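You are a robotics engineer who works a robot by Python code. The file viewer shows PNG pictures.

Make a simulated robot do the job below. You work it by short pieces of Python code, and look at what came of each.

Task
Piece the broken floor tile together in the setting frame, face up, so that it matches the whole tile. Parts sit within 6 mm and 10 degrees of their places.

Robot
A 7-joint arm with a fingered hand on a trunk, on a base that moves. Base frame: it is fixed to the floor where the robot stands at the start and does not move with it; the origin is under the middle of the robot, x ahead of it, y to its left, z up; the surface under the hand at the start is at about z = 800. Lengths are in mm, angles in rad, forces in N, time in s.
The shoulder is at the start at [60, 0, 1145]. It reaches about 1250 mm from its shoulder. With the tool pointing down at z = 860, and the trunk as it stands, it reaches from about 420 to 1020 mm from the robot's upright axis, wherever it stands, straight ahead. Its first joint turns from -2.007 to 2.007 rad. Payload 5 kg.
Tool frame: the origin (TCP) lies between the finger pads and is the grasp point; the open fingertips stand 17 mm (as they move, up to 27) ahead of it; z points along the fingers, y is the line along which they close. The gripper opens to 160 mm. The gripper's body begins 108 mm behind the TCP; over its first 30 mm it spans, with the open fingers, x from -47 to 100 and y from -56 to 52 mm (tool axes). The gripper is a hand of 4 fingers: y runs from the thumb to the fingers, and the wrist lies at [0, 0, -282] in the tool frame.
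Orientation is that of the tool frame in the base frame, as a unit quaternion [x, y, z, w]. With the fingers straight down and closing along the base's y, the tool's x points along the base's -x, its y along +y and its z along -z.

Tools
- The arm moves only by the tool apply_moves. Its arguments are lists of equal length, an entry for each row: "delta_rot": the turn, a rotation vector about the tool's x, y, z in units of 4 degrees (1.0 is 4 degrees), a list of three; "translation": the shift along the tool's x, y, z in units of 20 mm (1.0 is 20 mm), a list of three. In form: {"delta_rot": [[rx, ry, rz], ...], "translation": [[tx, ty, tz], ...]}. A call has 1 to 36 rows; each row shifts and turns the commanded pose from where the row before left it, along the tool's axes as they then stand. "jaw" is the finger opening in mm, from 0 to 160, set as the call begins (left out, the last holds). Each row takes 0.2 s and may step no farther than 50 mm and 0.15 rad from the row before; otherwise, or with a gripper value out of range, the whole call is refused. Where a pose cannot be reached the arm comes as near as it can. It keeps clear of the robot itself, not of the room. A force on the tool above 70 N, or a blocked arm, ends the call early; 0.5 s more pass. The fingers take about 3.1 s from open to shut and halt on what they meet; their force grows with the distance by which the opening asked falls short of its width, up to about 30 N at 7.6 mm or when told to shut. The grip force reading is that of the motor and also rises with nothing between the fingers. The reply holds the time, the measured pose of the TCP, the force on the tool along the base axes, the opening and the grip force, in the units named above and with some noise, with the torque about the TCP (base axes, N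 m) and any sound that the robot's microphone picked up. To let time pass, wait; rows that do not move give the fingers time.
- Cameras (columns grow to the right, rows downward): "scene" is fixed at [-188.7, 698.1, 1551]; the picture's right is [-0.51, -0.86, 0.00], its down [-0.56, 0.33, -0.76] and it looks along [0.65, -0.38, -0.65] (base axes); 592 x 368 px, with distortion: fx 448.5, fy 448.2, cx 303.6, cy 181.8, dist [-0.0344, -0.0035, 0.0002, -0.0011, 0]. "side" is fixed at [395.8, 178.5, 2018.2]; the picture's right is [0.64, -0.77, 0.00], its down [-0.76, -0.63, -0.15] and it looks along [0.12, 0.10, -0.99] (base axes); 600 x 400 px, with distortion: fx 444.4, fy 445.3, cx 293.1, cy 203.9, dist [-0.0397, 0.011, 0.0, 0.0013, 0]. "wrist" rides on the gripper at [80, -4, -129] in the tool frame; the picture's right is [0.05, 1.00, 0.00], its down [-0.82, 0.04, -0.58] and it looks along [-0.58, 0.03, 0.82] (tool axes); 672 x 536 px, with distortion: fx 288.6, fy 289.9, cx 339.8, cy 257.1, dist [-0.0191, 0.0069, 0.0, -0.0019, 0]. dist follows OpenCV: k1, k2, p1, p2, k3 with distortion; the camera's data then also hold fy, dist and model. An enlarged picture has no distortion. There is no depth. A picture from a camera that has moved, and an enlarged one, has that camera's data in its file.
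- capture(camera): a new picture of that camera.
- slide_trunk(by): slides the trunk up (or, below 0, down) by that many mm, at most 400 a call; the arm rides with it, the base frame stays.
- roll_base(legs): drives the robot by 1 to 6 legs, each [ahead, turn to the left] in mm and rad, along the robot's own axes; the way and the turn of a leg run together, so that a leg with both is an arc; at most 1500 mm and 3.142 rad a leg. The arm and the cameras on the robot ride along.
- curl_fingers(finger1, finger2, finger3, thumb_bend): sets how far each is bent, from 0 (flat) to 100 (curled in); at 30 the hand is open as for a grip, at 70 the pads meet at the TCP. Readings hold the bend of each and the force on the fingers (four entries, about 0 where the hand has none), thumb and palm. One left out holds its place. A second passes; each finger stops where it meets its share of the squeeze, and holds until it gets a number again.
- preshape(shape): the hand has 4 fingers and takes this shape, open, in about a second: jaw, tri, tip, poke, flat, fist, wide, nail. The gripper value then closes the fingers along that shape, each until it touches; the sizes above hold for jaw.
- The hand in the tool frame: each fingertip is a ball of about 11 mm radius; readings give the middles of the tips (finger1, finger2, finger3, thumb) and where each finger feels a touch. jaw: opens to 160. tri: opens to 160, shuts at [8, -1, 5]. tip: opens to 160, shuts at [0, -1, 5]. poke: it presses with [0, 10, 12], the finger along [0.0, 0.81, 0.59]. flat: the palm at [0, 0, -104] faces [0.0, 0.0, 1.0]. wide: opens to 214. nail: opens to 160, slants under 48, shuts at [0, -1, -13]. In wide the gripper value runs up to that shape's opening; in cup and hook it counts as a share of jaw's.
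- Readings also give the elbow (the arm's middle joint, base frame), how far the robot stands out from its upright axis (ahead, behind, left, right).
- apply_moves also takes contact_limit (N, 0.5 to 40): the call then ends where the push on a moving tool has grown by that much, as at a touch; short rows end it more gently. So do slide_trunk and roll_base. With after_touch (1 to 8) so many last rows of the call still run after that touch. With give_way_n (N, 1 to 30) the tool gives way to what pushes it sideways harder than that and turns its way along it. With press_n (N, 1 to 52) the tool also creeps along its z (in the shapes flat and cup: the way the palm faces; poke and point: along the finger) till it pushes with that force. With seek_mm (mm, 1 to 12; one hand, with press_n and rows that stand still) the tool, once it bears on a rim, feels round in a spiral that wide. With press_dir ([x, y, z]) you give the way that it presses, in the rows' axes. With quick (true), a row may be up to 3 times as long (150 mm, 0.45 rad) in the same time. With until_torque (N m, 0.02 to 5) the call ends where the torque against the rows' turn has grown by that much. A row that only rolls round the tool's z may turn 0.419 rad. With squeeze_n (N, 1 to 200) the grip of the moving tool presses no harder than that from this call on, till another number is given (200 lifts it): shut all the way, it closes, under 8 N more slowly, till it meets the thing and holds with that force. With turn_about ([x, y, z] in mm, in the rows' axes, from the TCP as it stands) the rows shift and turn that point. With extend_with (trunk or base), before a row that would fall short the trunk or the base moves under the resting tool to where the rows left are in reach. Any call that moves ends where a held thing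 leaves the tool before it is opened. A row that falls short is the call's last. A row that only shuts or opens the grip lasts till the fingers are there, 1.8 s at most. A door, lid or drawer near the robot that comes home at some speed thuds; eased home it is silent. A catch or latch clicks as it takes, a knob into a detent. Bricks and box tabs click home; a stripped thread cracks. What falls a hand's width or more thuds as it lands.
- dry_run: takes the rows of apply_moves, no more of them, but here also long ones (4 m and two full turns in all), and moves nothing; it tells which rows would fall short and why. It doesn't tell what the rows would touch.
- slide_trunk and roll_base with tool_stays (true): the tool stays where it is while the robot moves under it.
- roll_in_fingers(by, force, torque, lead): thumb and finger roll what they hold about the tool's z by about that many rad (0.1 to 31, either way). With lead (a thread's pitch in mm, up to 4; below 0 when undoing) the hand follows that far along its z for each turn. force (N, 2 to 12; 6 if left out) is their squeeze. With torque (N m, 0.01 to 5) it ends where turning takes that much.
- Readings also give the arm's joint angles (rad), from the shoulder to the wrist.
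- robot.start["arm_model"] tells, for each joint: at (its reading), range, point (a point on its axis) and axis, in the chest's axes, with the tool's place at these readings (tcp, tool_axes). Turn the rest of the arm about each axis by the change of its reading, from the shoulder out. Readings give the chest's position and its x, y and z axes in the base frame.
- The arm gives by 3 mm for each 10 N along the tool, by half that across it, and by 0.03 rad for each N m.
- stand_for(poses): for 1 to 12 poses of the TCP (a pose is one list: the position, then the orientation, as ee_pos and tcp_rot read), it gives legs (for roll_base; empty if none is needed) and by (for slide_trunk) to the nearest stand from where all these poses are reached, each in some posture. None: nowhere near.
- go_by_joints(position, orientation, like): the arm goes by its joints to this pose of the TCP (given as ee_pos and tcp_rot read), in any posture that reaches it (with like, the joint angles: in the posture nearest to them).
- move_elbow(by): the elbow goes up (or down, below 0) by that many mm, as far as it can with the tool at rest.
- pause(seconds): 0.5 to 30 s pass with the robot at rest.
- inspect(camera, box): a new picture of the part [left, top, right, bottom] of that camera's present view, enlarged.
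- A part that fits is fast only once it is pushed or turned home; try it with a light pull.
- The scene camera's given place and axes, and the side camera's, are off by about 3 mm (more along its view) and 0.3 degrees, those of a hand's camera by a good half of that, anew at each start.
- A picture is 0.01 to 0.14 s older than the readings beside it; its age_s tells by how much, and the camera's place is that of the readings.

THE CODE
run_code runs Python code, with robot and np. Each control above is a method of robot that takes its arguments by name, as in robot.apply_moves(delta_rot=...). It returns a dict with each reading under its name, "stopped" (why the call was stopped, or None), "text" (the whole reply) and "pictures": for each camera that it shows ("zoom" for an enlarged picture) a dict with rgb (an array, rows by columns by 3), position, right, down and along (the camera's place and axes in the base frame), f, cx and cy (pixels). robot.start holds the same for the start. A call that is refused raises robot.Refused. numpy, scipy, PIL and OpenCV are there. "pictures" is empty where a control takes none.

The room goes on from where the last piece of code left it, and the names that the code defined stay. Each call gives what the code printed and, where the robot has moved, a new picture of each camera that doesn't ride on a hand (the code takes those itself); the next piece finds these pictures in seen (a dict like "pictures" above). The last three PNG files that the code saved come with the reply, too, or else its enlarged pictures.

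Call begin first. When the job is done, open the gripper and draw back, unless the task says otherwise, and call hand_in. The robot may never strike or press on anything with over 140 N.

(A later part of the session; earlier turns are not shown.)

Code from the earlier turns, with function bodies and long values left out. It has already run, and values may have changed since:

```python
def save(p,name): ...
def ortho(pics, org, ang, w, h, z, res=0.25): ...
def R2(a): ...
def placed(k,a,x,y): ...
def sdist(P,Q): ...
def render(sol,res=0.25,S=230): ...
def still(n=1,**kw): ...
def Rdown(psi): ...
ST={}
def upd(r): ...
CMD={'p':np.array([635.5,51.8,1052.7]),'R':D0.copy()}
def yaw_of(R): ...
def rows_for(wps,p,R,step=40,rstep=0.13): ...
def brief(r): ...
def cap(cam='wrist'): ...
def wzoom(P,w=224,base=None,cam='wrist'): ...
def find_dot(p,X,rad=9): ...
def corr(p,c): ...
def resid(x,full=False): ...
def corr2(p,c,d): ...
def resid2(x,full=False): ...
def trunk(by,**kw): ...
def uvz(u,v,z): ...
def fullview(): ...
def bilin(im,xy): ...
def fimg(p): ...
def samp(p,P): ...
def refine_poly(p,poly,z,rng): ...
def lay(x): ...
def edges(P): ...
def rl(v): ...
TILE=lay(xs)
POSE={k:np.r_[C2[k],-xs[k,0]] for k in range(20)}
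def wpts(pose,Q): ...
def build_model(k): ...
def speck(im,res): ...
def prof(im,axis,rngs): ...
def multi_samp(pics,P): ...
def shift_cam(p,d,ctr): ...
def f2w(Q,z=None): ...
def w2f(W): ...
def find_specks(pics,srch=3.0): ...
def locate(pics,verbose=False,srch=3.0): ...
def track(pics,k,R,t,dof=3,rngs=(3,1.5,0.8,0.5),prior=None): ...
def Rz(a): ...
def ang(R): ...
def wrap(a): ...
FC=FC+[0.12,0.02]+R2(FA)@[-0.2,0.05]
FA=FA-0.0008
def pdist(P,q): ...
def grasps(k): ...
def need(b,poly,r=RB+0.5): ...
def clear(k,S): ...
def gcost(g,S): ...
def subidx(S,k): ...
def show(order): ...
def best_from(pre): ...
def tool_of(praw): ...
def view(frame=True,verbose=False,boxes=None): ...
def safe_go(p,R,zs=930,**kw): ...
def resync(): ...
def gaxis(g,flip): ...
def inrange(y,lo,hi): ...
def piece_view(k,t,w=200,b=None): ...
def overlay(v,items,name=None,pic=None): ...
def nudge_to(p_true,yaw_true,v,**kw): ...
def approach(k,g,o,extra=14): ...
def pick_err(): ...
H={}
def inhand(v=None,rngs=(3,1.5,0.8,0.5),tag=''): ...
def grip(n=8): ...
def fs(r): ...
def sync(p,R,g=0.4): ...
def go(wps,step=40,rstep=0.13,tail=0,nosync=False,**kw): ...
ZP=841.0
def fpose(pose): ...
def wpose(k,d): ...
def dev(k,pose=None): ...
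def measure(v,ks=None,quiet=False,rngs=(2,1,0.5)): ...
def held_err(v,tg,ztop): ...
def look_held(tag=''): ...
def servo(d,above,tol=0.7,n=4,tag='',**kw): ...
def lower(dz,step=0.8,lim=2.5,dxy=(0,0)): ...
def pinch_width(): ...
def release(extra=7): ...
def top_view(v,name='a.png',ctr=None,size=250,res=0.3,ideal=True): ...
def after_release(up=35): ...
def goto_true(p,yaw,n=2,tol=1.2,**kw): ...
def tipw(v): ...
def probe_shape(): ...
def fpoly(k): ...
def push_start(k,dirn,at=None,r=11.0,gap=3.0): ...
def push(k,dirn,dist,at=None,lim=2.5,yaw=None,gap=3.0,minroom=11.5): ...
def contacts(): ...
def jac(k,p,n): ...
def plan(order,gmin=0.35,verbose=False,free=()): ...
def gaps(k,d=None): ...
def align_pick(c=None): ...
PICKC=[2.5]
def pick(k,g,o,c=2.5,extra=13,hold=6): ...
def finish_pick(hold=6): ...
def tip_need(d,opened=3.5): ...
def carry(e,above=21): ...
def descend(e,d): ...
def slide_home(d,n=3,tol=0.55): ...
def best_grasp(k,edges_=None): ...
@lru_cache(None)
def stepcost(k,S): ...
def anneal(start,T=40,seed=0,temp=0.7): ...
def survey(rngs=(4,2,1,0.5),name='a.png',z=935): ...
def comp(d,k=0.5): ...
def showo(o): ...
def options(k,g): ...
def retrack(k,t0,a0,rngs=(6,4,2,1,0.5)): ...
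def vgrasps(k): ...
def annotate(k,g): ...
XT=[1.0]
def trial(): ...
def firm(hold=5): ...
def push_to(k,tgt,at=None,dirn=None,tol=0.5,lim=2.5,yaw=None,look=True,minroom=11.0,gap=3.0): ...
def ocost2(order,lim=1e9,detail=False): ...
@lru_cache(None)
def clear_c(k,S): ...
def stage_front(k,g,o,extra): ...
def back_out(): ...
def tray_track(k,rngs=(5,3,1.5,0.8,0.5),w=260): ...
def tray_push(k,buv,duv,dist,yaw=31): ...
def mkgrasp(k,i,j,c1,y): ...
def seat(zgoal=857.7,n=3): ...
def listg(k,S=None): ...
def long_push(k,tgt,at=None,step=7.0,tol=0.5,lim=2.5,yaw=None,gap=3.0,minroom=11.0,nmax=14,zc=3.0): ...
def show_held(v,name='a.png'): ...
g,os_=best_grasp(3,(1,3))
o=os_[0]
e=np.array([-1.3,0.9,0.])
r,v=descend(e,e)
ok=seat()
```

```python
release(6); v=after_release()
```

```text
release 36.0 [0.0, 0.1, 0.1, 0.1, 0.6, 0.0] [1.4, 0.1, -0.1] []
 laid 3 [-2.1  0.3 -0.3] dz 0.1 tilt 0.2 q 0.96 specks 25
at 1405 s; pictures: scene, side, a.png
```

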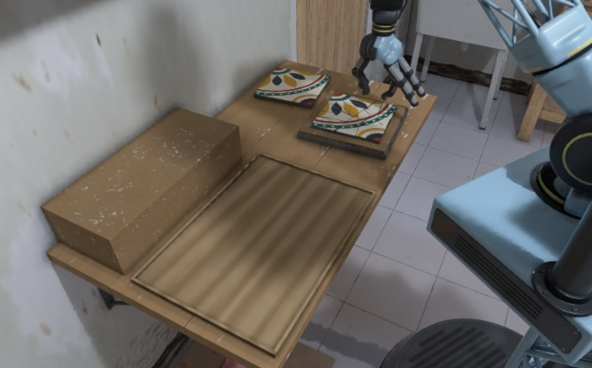

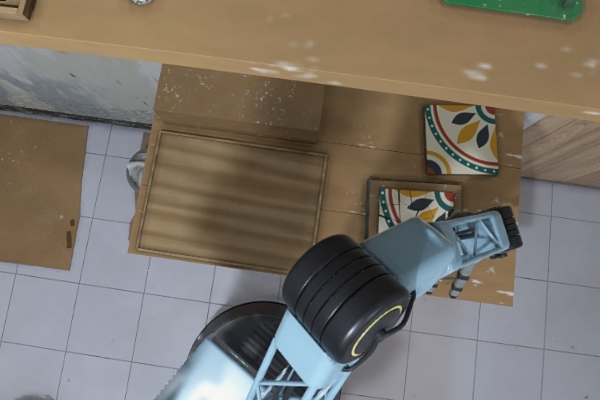

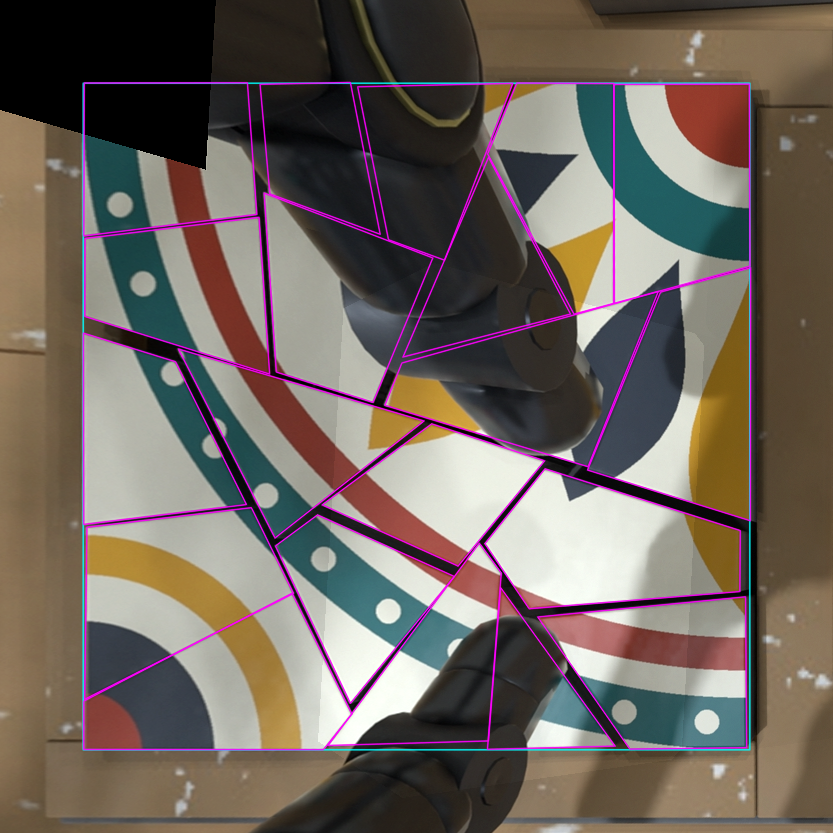

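```python
def check(v):
    out={}
    for k in range(20):
        R,t,q,e=track(v['pics'],k,Rz(POSE[k][2]),np.r_[POSE[k][:2],ZP],dof=6,rngs=(3,1.5,0.8,0.5))
        out[k]=(round(float(t[2]-ZP),1),round(float(np.degrees(np.arccos(min(1,R[2,2])))),1),round(float(q),2))
    return out
v1=survey(name=None); c1=check(v1)
r=safe_go(np.r_[FC,935],Rdown(-140),zs=935,yaw=-140,tail=1); print(brief(r))
v2=survey(name=None); c2=check(v2)
for k in range(20):
    d=dev(k); corner=np.linalg.norm(fpoly(k)-TILE[k],axis=1).max()
    print(k,d.round(1),'off %.1f worst corner %.1f'%(np.hypot(*d[:2]),corner),'(dz,tilt,q)',c1[k],c2[k])
save(np.clip(ortho(v2['pics'],FC,FA,250,250,ZP,0.3)*1.2,0,255).astype(np.uint8),'a.png')
```

```text
survey specks 24 missed [19] {11: [-0.6, 0.8, -0.1], 16: [0.7, 0.5, 0.1], 12: [2.1, 0.8, -0.2], 5: [1.0, 1.5, -0.1], 19: [-0.7, -0.7, -0.0], 8: [0.2, -1.7, -0.4], 10: [-0.5, -2.1, -0.1], 15: [2.5, 1.6, -1.0], 1: [2.8, 0.2, 1.1], 4: [2.0, 0.7, 0.9], 9: [-0.1, 1.3, -0.2], 14: [0.5, 2.2, -0.1], 2: [2.3, 2.0, 0.4], 6: [-1.2, 2.7, 0.8], 7: [-0.9, 2.8, -0.9], 0: [-1.6, 1.2, -0.8], 17: [-1.8, 1.4, 1.7], 18: [-3.2, -0.3, 1.4], 13: [-0.4, -0.4, 0.5], 3: [-2.1, 0.3, -0.3]}
{'p': [698.4, -2.0, 934.6], 'yaw': -139.9, 'F': [0.4, -0.3, 0.0], 'op': 129.8, 'g': 0.1, 'st': None}
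 survey specks 33 missed [] {11: [-0.6, 0.8, -0.1], 16: [0.7, 0.6, 0.1], 12: [2.1, 0.9, -0.1], 5: [1.0, 1.6, -0.1], 19: [-0.7, -0.7, -0.1], 8: [0.2, -1.7, -0.4], 10: [-0.6, -2.1, -0.1], 15: [2.5, 1.6, -0.9], 1: [2.8, 0.3, 1.1], 4: [2.0, 0.7, 0.8], 9: [-0.1, 1.4, -0.2], 14: [0.4, 2.3, -0.2], 2: [2.3, 2.1, 0.4], 6: [-1.3, 2.8, 0.8], 7: [-0.9, 3.0, -1.0], 0: [-1.7, 1.3, -0.9], 17: [-1.9, 1.5, 1.7], 18: [-3.2, -0.2, 1.6], 13: [-0.5, -0.3, 0.5], 3: [-2.2, 0.4, -0.3]}
0 [-1.7  1.3 -0.9] off 2.1 worst corner 2.6 (dz,tilt,q) (0.8, 0.2, 0.93) (-0.1, 0.6, 0.95)
1 [2.8 0.3 1.1] off 2.8 worst corner 3.5 (dz,tilt,q) (0.5, 0.4, 1.0) (0.9, 0.4, 0.99)
2 [2.3 2.1 0.4] off 3.1 worst corner 3.3 (dz,tilt,q) (-0.5, 0.9, 0.91) (1.3, 1.0, 0.89)
3 [-2.2  0.4 -0.3] off 2.2 worst corner 2.4 (dz,tilt,q) (-0.1, 0.4, 0.91) (0.2, 0.6, 1.0)
4 [2.  0.7 0.8] off 2.1 worst corner 2.5 (dz,tilt,q) (-0.9, 1.0, 1.0) (0.4, 1.3, 1.0)
5 [ 1.   1.6 -0.1] off 1.9 worst corner 1.9 (dz,tilt,q) (-0.4, 0.8, 1.0) (-1.1, 0.5, 1.0)
6 [-1.3  2.8  0.8] off 3.1 worst corner 3.6 (dz,tilt,q) (0.1, 0.0, 0.97) (0.4, 0.3, 0.96)
7 [-0.9  3.  -1. ] off 3.1 worst corner 3.7 (dz,tilt,q) (0.8, 0.8, 0.88) (0.6, 0.1, 0.99)
8 [ 0.2 -1.7 -0.4] off 1.7 worst corner 2.0 (dz,tilt,q) (-1.5, 0.6, 0.86) (-1.4, 0.8, 0.65)
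9 [-0.1  1.4 -0.2] off 1.4 worst corner 1.5 (dz,tilt,q) (-0.6, 0.2, 0.98) (-0.5, 0.3, 0.97)
10 [-0.6 -2.1 -0.1] off 2.2 worst corner 2.3 (dz,tilt,q) (0.3, 0.3, 1.0) (0.2, 0.1, 1.0)
11 [-0.6  0.8 -0.1] off 1.0 worst corner 1.1 (dz,tilt,q) (-0.1, 0.1, 0.98) (0.2, 0.1, 0.98)
12 [ 2.1  0.9 -0.1] off 2.2 worst corner 2.3 (dz,tilt,q) (-0.1, 0.3, 0.83) (0.2, 0.4, 0.81)
13 [-0.5 -0.3  0.5] off 0.6 worst corner 0.9 (dz,tilt,q) (0.2, 0.4, 0.87) (-0.2, 0.4, 0.97)
14 [ 0.4  2.3 -0.2] off 2.3 worst corner 2.5 (dz,tilt,q) (-0.0, 1.0, 0.99) (0.1, 0.5, 1.0)
15 [ 2.5  1.6 -0.9] off 2.9 worst corner 3.4 (dz,tilt,q) (-0.3, 0.5, 0.99) (-0.0, 0.5, 0.99)
16 [0.7 0.6 0.1] off 0.9 worst corner 1.0 (dz,tilt,q) (-0.8, 0.5, 0.9) (-0.2, 0.4, 0.89)
17 [-1.9  1.5  1.7] off 2.4 worst corner 3.6 (dz,tilt,q) (-0.4, 0.1, 0.71) (-0.1, 0.2, 0.75)
18 [-3.2 -0.2  1.6] off 3.2 worst corner 4.1 (dz,tilt,q) (0.0, 0.5, 0.83) (1.3, 0.2, 0.86)
19 [-0.7 -0.7 -0.1] off 1.0 worst corner 1.1 (dz,tilt,q) (-2.8, 1.1, 0.54) (-0.7, 0.8, 0.68)
at 1411 s; pictures: scene, side, a.png
```

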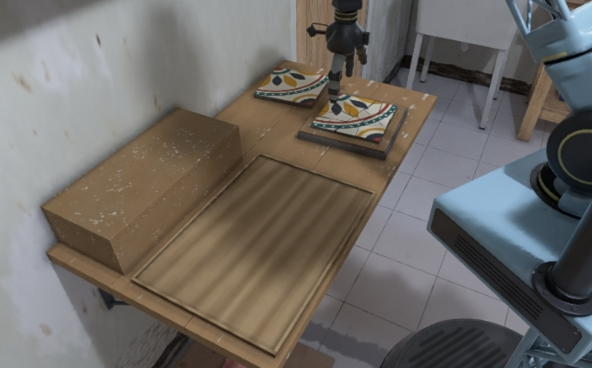

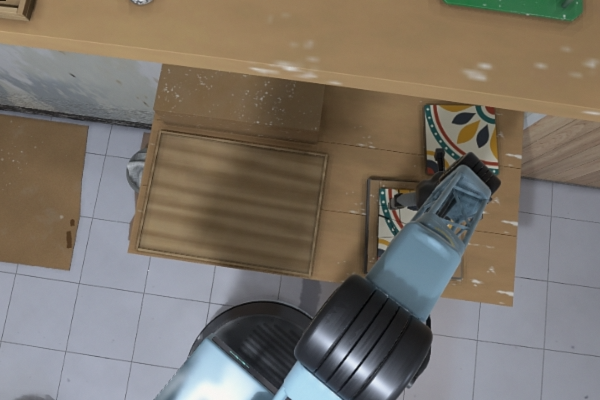

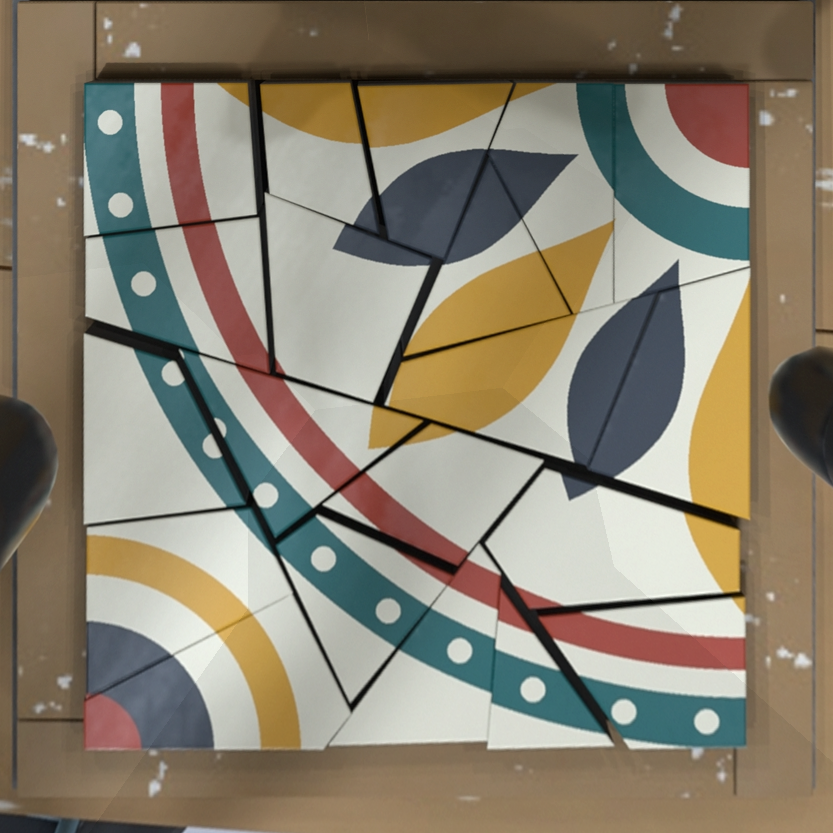

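```python
r=go([(np.r_[CMD['p'][:2],1000],CMD['R'])],step=20)
r=safe_go(uvz(-80,540,1020),Rdown(-59),zs=1010,yaw=-59,tail=3,jaw=130); print(brief(r))
r=upd(robot.pause(seconds=3))
z1=robot.inspect(camera='side',box=[350,90,530,290])['pictures']['zoom']; save(z1['rgb'],'a.png')
z2=robot.inspect(camera='scene',box=[235,50,425,170])['pictures']['zoom']; save(z2['rgb'],'b.png')
```

```text
{'p': [420.1, 345.7, 1020.6], 'yaw': -59.0, 'F': [0.3, -0.4, -0.3], 'op': 129.8, 'g': 0.0, 'st': None}
at 1419 s; pictures: scene, side, a.png, b.png
```

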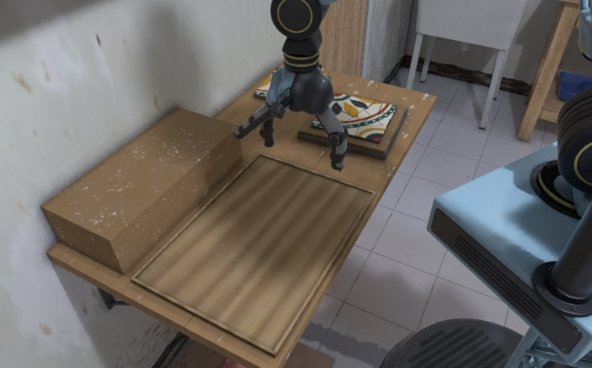

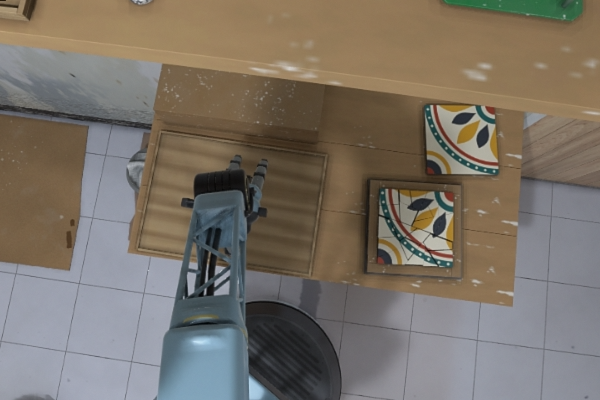

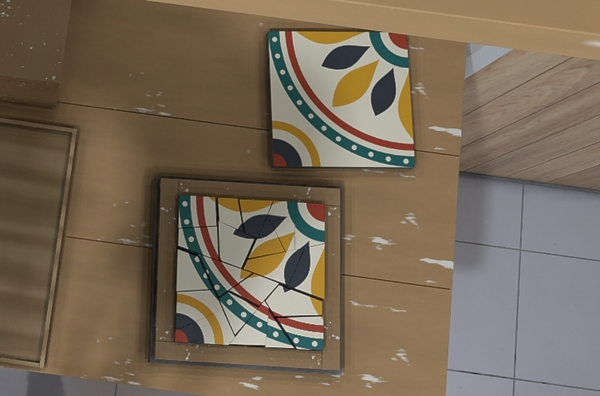

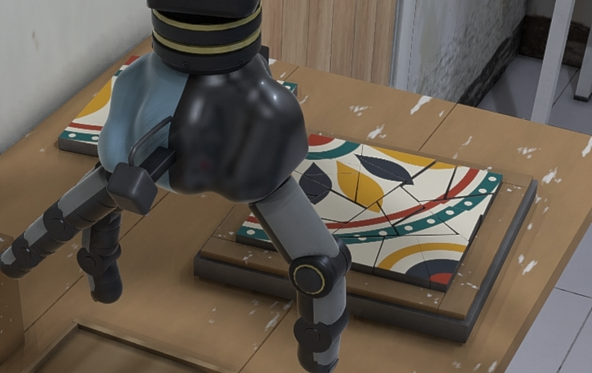

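Request:
hand_in()

```text
Handed in.
```

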